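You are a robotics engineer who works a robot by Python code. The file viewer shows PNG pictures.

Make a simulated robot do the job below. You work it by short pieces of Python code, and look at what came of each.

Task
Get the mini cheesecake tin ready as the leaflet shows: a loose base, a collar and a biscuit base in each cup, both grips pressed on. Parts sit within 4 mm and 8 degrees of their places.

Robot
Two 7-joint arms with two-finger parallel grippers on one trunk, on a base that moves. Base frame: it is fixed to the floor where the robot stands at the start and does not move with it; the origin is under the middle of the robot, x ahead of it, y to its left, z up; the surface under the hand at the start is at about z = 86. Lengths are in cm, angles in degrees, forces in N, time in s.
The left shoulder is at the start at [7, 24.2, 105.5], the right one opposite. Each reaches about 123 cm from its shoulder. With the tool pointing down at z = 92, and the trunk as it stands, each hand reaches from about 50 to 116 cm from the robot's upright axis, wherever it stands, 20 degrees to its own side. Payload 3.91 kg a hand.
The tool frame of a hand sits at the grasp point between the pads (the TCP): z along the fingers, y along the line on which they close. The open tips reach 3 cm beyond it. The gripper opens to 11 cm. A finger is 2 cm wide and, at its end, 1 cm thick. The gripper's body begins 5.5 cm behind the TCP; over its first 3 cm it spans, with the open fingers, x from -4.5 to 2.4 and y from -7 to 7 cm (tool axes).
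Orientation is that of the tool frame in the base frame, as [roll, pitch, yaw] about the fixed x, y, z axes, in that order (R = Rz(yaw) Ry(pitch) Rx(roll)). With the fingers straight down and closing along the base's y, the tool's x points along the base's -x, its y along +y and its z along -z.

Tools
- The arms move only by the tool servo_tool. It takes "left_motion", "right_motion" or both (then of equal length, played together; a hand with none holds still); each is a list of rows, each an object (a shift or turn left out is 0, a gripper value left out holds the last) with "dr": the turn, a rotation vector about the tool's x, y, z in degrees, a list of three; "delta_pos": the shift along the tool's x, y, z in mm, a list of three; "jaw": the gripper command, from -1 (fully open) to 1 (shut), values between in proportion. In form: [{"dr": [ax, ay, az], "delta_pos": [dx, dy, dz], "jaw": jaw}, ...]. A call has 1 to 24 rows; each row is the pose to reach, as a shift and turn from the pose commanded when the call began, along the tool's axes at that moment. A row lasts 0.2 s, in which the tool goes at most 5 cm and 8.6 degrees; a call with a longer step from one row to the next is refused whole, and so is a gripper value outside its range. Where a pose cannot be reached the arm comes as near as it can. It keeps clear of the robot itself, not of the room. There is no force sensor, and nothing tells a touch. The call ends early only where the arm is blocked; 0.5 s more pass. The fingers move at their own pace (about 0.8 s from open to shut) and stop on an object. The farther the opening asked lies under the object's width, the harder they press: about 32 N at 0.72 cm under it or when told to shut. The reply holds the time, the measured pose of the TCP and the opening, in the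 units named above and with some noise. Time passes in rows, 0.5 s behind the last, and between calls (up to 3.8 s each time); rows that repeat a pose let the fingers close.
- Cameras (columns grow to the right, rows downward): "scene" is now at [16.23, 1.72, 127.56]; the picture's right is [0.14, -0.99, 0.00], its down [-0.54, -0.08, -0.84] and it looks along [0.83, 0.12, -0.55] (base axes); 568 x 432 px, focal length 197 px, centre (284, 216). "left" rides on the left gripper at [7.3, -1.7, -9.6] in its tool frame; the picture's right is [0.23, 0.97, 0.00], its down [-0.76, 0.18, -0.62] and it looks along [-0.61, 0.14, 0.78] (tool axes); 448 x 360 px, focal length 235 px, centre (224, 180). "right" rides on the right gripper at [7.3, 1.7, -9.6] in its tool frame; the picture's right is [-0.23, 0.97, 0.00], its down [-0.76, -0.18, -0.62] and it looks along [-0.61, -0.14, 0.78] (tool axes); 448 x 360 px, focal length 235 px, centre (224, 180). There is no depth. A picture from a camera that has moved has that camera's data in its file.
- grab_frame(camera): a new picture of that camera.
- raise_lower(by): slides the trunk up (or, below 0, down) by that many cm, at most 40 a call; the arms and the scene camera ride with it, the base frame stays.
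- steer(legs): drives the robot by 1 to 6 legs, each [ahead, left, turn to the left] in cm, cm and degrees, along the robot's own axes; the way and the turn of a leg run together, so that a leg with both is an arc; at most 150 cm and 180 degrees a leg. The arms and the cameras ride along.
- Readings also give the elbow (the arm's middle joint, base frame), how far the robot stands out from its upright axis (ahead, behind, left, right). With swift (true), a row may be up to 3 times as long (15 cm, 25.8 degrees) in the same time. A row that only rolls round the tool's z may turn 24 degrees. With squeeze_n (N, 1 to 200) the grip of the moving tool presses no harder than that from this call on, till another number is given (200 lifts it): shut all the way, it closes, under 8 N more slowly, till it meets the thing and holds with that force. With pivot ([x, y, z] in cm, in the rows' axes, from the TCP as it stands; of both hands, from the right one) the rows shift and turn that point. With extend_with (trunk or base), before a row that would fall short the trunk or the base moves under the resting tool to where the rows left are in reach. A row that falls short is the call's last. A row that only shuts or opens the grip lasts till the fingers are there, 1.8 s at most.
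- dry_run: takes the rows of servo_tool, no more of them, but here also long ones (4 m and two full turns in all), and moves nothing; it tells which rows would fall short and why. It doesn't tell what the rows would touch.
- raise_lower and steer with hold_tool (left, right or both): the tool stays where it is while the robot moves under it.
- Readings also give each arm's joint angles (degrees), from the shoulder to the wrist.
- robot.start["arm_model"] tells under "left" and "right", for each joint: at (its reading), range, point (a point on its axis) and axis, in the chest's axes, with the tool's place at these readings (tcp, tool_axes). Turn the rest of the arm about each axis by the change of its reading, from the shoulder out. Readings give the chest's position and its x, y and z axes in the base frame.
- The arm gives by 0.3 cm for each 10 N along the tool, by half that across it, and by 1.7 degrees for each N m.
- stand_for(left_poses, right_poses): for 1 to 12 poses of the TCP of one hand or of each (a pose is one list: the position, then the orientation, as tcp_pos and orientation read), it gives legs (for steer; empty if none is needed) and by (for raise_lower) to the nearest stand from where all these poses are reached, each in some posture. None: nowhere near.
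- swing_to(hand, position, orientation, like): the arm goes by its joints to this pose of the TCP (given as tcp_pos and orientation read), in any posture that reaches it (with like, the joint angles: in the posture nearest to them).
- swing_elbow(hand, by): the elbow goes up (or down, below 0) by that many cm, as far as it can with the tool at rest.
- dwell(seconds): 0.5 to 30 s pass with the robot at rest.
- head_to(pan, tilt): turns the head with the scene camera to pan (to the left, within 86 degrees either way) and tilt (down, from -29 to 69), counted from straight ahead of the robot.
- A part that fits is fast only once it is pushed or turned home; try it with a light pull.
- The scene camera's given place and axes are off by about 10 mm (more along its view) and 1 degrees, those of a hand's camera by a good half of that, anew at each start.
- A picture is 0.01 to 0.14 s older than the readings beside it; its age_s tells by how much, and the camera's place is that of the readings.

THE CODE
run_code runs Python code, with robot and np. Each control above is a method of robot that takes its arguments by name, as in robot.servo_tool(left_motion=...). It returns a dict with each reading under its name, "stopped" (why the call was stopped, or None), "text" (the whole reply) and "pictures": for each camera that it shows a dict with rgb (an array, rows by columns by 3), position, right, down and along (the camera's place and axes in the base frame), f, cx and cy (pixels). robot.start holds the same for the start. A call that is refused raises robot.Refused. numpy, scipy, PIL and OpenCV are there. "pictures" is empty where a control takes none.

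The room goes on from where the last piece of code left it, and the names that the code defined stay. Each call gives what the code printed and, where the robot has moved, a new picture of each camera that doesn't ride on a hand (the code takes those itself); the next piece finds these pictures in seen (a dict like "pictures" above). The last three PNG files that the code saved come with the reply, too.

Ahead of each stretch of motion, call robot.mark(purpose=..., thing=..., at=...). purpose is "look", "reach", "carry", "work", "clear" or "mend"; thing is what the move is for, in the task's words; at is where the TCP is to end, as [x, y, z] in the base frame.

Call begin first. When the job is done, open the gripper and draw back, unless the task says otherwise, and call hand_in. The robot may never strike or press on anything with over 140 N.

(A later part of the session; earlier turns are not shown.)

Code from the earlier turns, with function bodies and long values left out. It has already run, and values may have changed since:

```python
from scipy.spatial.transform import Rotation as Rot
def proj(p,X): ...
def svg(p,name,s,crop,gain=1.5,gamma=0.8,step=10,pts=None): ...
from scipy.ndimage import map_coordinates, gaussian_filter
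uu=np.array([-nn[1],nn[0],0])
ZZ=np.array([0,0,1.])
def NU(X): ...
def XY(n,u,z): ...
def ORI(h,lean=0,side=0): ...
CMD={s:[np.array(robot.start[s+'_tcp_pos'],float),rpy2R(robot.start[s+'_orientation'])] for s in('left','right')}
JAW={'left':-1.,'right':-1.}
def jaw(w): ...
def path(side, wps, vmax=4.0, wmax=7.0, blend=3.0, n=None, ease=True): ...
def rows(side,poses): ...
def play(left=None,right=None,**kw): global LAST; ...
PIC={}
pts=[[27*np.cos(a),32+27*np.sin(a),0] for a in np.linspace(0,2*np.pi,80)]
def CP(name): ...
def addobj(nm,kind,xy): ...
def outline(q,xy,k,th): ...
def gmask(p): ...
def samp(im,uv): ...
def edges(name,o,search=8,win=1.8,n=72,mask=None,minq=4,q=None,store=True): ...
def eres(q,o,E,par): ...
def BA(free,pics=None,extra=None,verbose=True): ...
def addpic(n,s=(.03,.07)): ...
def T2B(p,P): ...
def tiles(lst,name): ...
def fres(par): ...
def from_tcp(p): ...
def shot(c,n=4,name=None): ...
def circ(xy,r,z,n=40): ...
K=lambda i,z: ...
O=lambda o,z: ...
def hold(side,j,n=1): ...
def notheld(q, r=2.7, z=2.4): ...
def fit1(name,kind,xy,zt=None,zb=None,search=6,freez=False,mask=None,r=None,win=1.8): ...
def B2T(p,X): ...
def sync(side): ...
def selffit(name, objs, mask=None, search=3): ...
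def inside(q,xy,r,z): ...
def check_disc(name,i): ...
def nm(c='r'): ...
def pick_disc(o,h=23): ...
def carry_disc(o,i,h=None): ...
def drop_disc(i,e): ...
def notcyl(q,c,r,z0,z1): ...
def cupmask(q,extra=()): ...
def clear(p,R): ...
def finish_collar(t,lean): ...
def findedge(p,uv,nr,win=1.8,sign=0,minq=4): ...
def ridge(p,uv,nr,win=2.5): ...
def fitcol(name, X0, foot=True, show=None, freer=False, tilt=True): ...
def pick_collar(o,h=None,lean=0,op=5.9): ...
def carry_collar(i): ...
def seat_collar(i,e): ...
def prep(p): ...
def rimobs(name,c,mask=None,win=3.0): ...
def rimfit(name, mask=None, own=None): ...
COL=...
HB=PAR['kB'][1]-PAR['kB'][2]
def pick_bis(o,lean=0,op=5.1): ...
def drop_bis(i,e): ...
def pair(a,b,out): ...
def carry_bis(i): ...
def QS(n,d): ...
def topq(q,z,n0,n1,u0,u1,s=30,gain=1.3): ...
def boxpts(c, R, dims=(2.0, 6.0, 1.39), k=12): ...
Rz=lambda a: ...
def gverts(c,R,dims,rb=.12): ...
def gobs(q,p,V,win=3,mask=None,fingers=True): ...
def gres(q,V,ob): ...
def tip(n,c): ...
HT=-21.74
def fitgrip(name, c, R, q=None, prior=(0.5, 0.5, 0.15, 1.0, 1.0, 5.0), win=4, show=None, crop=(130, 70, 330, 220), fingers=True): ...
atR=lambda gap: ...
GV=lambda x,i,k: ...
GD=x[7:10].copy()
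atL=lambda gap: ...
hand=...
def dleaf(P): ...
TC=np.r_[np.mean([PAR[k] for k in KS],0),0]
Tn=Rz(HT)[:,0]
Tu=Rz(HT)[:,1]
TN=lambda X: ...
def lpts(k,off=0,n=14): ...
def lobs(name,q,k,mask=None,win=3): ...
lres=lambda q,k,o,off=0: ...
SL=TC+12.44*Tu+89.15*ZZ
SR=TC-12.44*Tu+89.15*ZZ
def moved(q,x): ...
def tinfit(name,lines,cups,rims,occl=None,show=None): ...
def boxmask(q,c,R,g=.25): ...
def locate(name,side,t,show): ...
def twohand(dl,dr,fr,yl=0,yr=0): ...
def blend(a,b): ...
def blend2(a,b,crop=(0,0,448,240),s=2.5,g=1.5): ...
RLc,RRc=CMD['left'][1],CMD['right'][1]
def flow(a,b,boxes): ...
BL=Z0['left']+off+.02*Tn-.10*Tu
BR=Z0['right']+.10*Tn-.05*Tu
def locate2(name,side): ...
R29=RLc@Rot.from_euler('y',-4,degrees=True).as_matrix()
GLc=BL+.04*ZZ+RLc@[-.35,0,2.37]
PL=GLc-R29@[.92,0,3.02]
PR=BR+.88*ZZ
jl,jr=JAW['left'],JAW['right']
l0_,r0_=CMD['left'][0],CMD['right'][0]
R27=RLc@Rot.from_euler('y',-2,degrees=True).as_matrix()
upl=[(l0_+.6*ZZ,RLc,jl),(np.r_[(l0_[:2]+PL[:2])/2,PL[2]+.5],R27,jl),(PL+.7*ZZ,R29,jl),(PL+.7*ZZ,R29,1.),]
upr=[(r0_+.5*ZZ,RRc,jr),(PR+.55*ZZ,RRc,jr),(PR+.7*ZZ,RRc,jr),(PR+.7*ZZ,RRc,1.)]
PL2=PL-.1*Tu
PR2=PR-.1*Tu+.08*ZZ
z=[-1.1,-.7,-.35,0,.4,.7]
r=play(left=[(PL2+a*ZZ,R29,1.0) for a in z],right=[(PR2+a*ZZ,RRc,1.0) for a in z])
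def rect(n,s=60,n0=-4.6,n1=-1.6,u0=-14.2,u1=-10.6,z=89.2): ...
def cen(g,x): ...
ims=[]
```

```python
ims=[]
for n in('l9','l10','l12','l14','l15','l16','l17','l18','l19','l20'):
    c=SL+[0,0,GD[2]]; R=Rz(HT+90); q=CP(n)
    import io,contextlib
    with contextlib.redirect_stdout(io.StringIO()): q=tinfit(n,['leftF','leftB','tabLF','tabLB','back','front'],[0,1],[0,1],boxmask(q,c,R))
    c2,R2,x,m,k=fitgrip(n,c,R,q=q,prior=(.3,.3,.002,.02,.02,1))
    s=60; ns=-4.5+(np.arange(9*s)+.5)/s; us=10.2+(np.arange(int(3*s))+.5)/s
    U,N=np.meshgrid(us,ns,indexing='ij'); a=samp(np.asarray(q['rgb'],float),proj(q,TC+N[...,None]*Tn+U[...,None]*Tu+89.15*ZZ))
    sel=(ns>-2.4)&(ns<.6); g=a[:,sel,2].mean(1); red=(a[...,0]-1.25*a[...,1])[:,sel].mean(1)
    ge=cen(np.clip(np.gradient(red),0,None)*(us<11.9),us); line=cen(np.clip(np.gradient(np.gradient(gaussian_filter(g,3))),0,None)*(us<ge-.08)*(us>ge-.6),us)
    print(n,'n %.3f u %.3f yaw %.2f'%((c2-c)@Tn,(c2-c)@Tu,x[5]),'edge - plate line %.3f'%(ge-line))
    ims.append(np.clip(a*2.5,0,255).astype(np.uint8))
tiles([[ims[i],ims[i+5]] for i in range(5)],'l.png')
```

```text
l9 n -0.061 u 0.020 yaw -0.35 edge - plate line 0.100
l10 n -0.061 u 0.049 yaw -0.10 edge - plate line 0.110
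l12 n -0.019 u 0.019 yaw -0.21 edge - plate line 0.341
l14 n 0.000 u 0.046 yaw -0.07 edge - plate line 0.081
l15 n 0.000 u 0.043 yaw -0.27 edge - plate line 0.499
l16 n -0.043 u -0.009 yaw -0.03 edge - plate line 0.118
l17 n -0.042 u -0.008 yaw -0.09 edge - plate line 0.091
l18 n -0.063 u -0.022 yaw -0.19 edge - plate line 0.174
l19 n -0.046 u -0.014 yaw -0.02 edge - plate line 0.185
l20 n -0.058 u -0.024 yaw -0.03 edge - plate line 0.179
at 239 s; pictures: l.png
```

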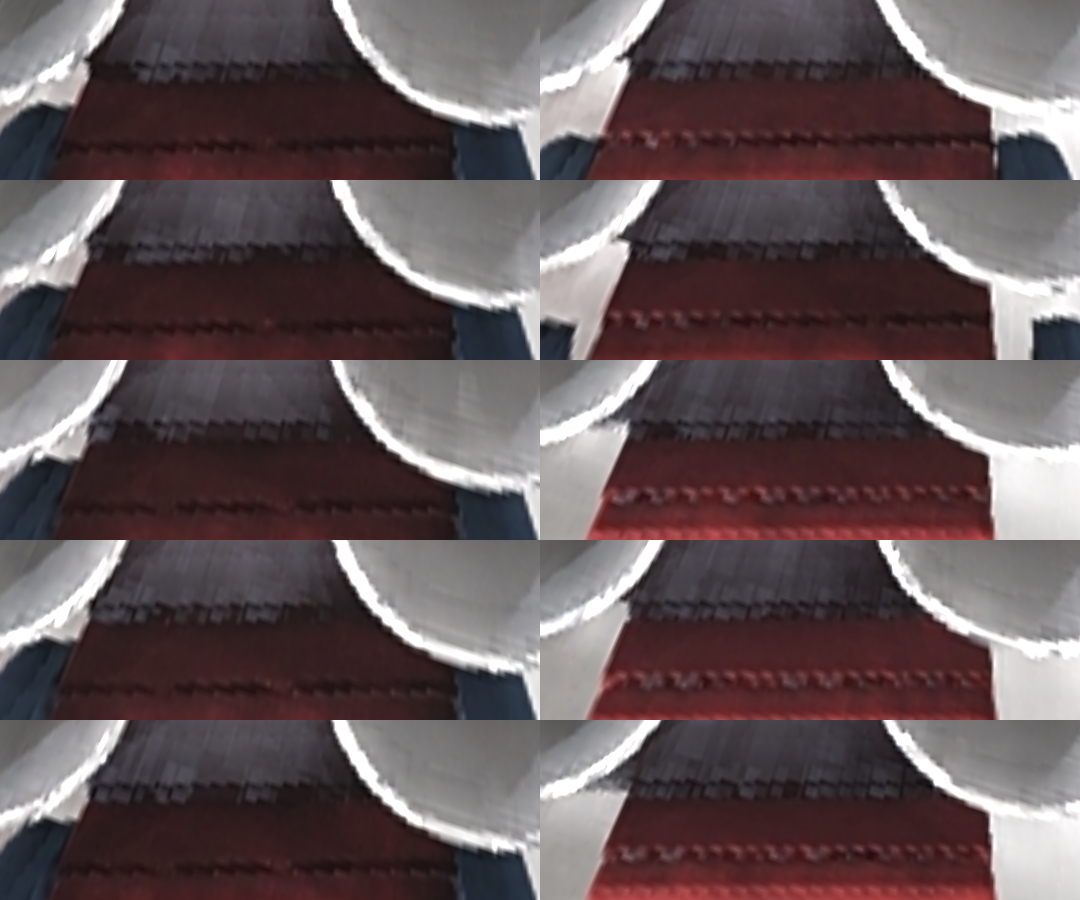

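```python
l0_,Rl=CMD['left']; r0_,Rr_=CMD['right']
endL=XY(42,74,108); endR=XY(53,48,107)
pl=path('left',[(l0_+2.5*ZZ-.6*uu,Rl,1.0),(XY(54,68.3,101),Rl,jaw(6)),(endL,ORI(HT+65,15),-1.0)],vmax=3.5,blend=3)
pr=path('right',[(r0_+4*ZZ,Rr_,jaw(1.5)),(endR,ORI(HT),-1.0)],vmax=3.5,blend=3,n=len(pl))
res=[(dleaf(a[0]+hand[:-72]@a[1].T),np.min(np.linalg.norm((a[0]+hand@a[1].T)[:,None]-(b[0]+(hand*[1,-1.15,1])@b[1].T)[None],axis=2))) for a,b in zip(pl,pr)]; print(np.array(res).T)
print(robot.dry_run(left_motion=rows('left',pl),right_motion=rows('right',pr))['text'])
assert min(a for a,b in res)>.9 and min(b for a,b in res)>2.5
robot.mark(purpose='clear',thing='tin',at=endR.tolist())
r=play(left=pl,right=pr)
p=shot('right',6,name='r85'); x,m,k=rimfit('r85'); print(x,m,k); q=QS('r85',x[:3])
pts=np.concatenate([circ(COL[i],1.9,86.27+HB,16) for i in COL]+[boxpts(S_+[0,0,GD[2]],Rz(HT+90)@Rz(90),GD,6) for S_ in(SL,SR)])
svg(q,'r.png',4.5,(130,40,448,240),gain=1.5,step=20,pts=[(a,b,(0,255,255)) for a,b in proj(q,pts)])
s=shot('scene',6); svg(s,'s.png',4,(80,90,440,290),step=20); shot('left',4,name='l21'); svg(PIC['l21'],'l.png',2.5,(0,0,448,260),gain=1.3,step=20);
```

```text
[[ 1.45  1.68  1.68  2.78  5.47  8.1  10.7  13.39 16.1  18.29 19.25]
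 [ 3.11  2.74  2.32  2.07  1.58  2.99  5.01  6.52  7.84  9.17  9.73]]
every row is in reach
Traceback (most recent call last):
  File "code76", line 8, in <module>
    assert min(a for a,b in res)>.9 and min(b for a,b in res)>2.5
           ^^^^^^^^^^^^^^^^^^^^^^^^^^^^^^^^^^^^^^^^^^^^^^^^^^^^^^
AssertionError
at 239 s; pictures: scene
```

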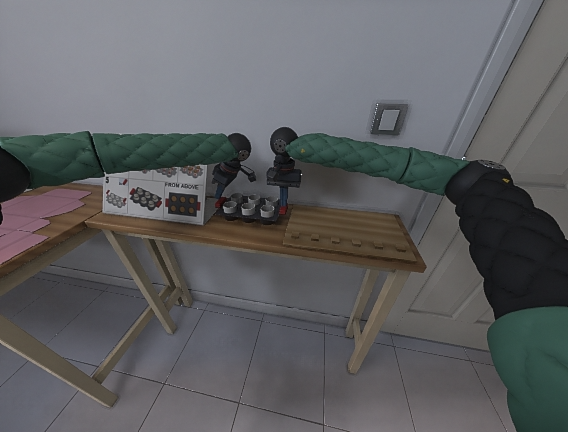

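```python
endR=XY(53,46,107)
pl=path('left',[(l0_+2.5*ZZ-.3*uu,Rl,1.0),(XY(54,69,101),Rl,jaw(6)),(endL,ORI(HT+65,15),-1.0)],vmax=3.5,blend=3)
pr=path('right',[(r0_+4*ZZ-.8*uu,Rr_,jaw(1.5)),(XY(59,43.7,103),Rr_,jaw(6)),(endR,ORI(HT),-1.0)],vmax=3.5,blend=3,n=len(pl))
res=[(dleaf(a[0]+hand[:-72]@a[1].T),np.min(np.linalg.norm((a[0]+hand@a[1].T)[:,None]-(b[0]+(hand*[1,-1.15,1])@b[1].T)[None],axis=2))) for a,b in zip(pl,pr)]; print(np.array(res).T)
assert min(a for a,b in res)>.9 and min(b for a,b in res)>2.5
robot.mark(purpose='clear',thing='tin',at=endR.tolist())
r=play(left=pl,right=pr)
p=shot('right',6,name='r85'); x,m,k=rimfit('r85'); print(x,m,k); q=QS('r85',x[:3])
pts=np.concatenate([circ(COL[i],1.9,86.27+HB,16) for i in COL]+[boxpts(S_+[0,0,GD[2]],Rz(HT+90),GD,6) for S_ in(SL,SR)])
svg(q,'r.png',4.5,(130,40,448,240),gain=1.5,step=20,pts=[(a,b,(0,255,255)) for a,b in proj(q,pts)])
s=shot('scene',6); svg(s,'s.png',4,(80,90,440,290),step=20); shot('left',4,name='l21'); svg(PIC['l21'],'l.png',2.5,(0,0,448,260),gain=1.3,step=20);
```

```text
[[ 1.28  1.31  1.21  2.43  5.25  7.94 10.59 13.35 16.08 18.28 19.25]
 [ 3.45  3.66  3.8   4.01  4.06  5.08  6.83  8.68 10.1  11.16 11.6 ]]
left t 242.7 pos [66.63, 52.79, 107.99] err [-0.22  0.14 -0.01] [-0.21 -0.06 -0.01] open 10.98 q [118.8, 49.1, -98.3, 118.6, 98.4, -98.2, 110.6] stopped None
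right t 242.7 pos [66.51, 22.55, 106.98] err [ 0.06 -0.01 -0.02] [-0.09  0.04 -0.26] open 10.99 q [103.1, 39.2, -80.9, 112.5, -74.2, 101.8, -82.2] stopped None
[ 0.11 -0.3  -0.01  0.    0.  ] 0.19858863075851022 {1: 53, 2: 48, 3: 23, 4: 72, 5: 72}
at 243 s; pictures: scene, r.png, s.png, l.png
```

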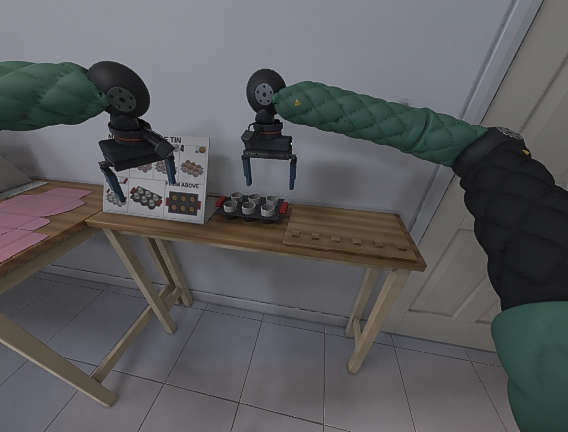

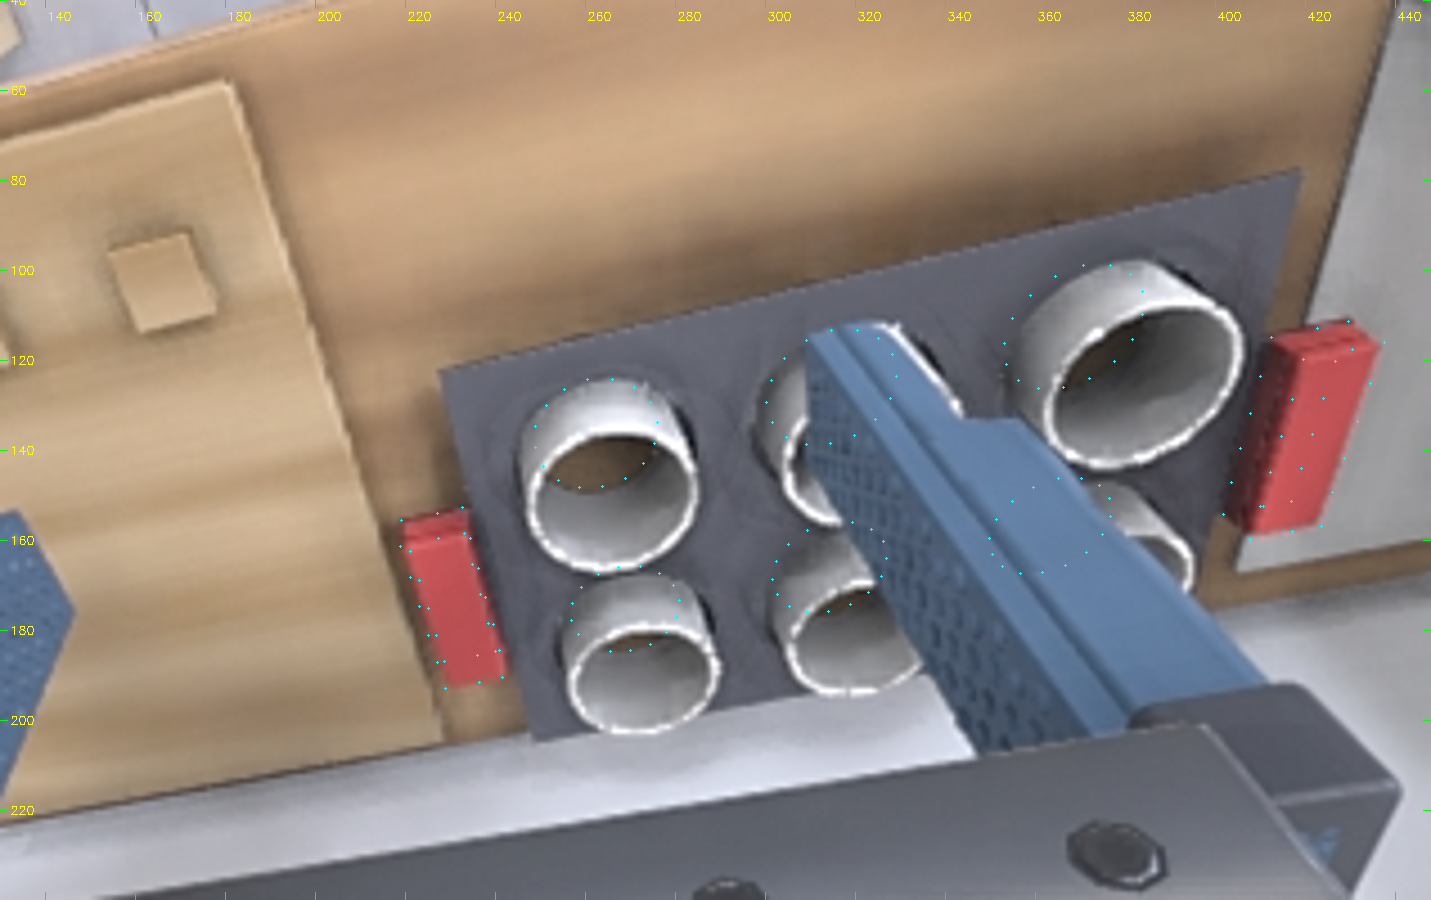

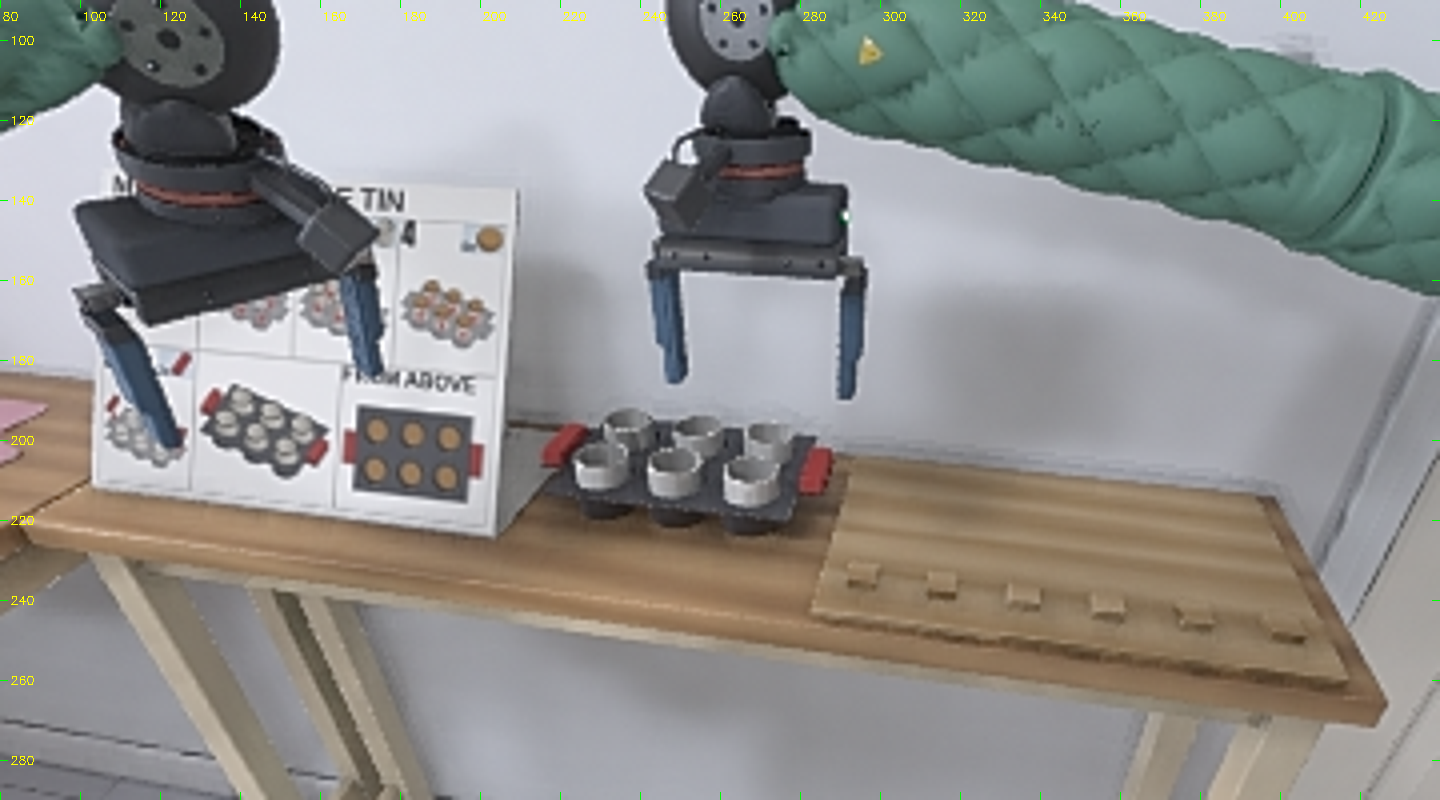

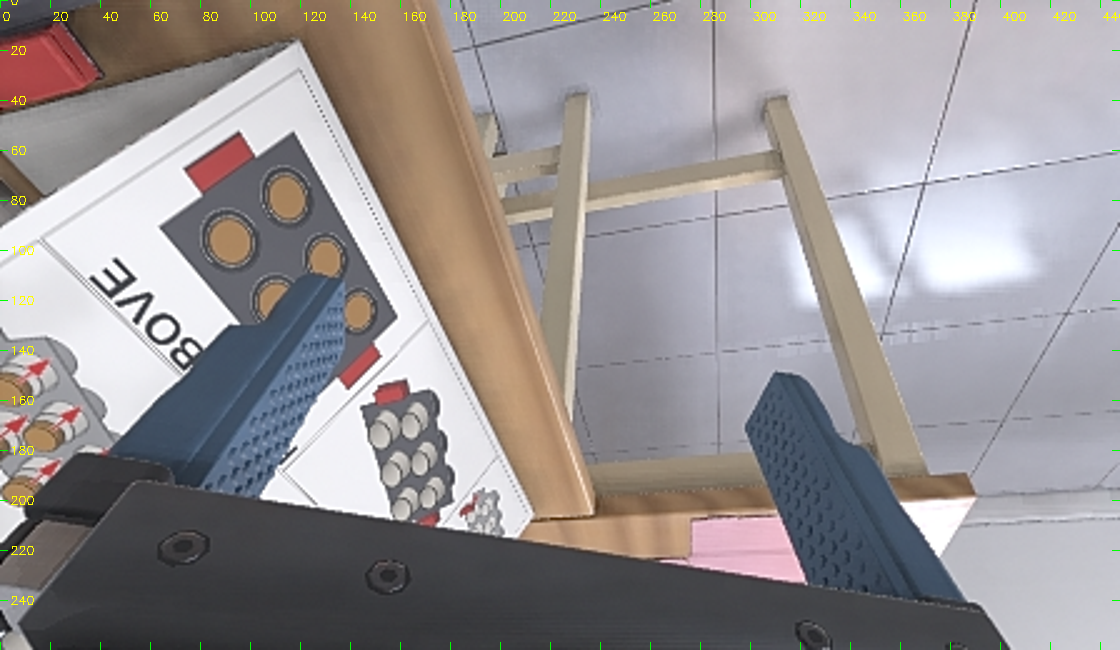

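```python
cR,cL=SR+[0,0,GD[2]],SL+[0,0,GD[2]]; R=Rz(HT+90); q=CP('r85'); m1,m2=boxmask(q,cR,R),boxmask(q,cL,R)
q=tinfit('r85',['front','back','rightF','rightB','leftF'],[1,2,4,5],[1,2,4,5],lambda X,f,th:m1(X,f,th)&m2(X,f,th))
for nm_,c in(('right',cR),('left',cL)):
    c2,R2,x,m,k=fitgrip('r85',c,R,q=q,prior=(.3,.3,.15,1,1,2)); print(nm_,np.array([(c2-c)@Tn,(c2-c)@Tu,(c2-c)[2]]),x[3:],round(m,2),k)
```

```text
r85 pose corr [-0.1   0.29  0.01  0.09  0.04 -0.09 -0.    0.01 -0.   -0.01 -0.01  0.03  0.02 -0.01] mad 0.08 {'front': (12, -0.15), 'back': (4, 0.01), 'rightF': (7, 0.09)} {4: 46, 5: 32}
right [-0.    0.08  0.02] [-0.27 -0.01  0.7 ] 0.13 61
left [-0.03 -0.03 -0.  ] [-0.26  0.04 -0.38] 0.11 81
at 243 s; pictures: none, as the robot has not moved
```

Request:
hand_in()

```text
Handed in.
```

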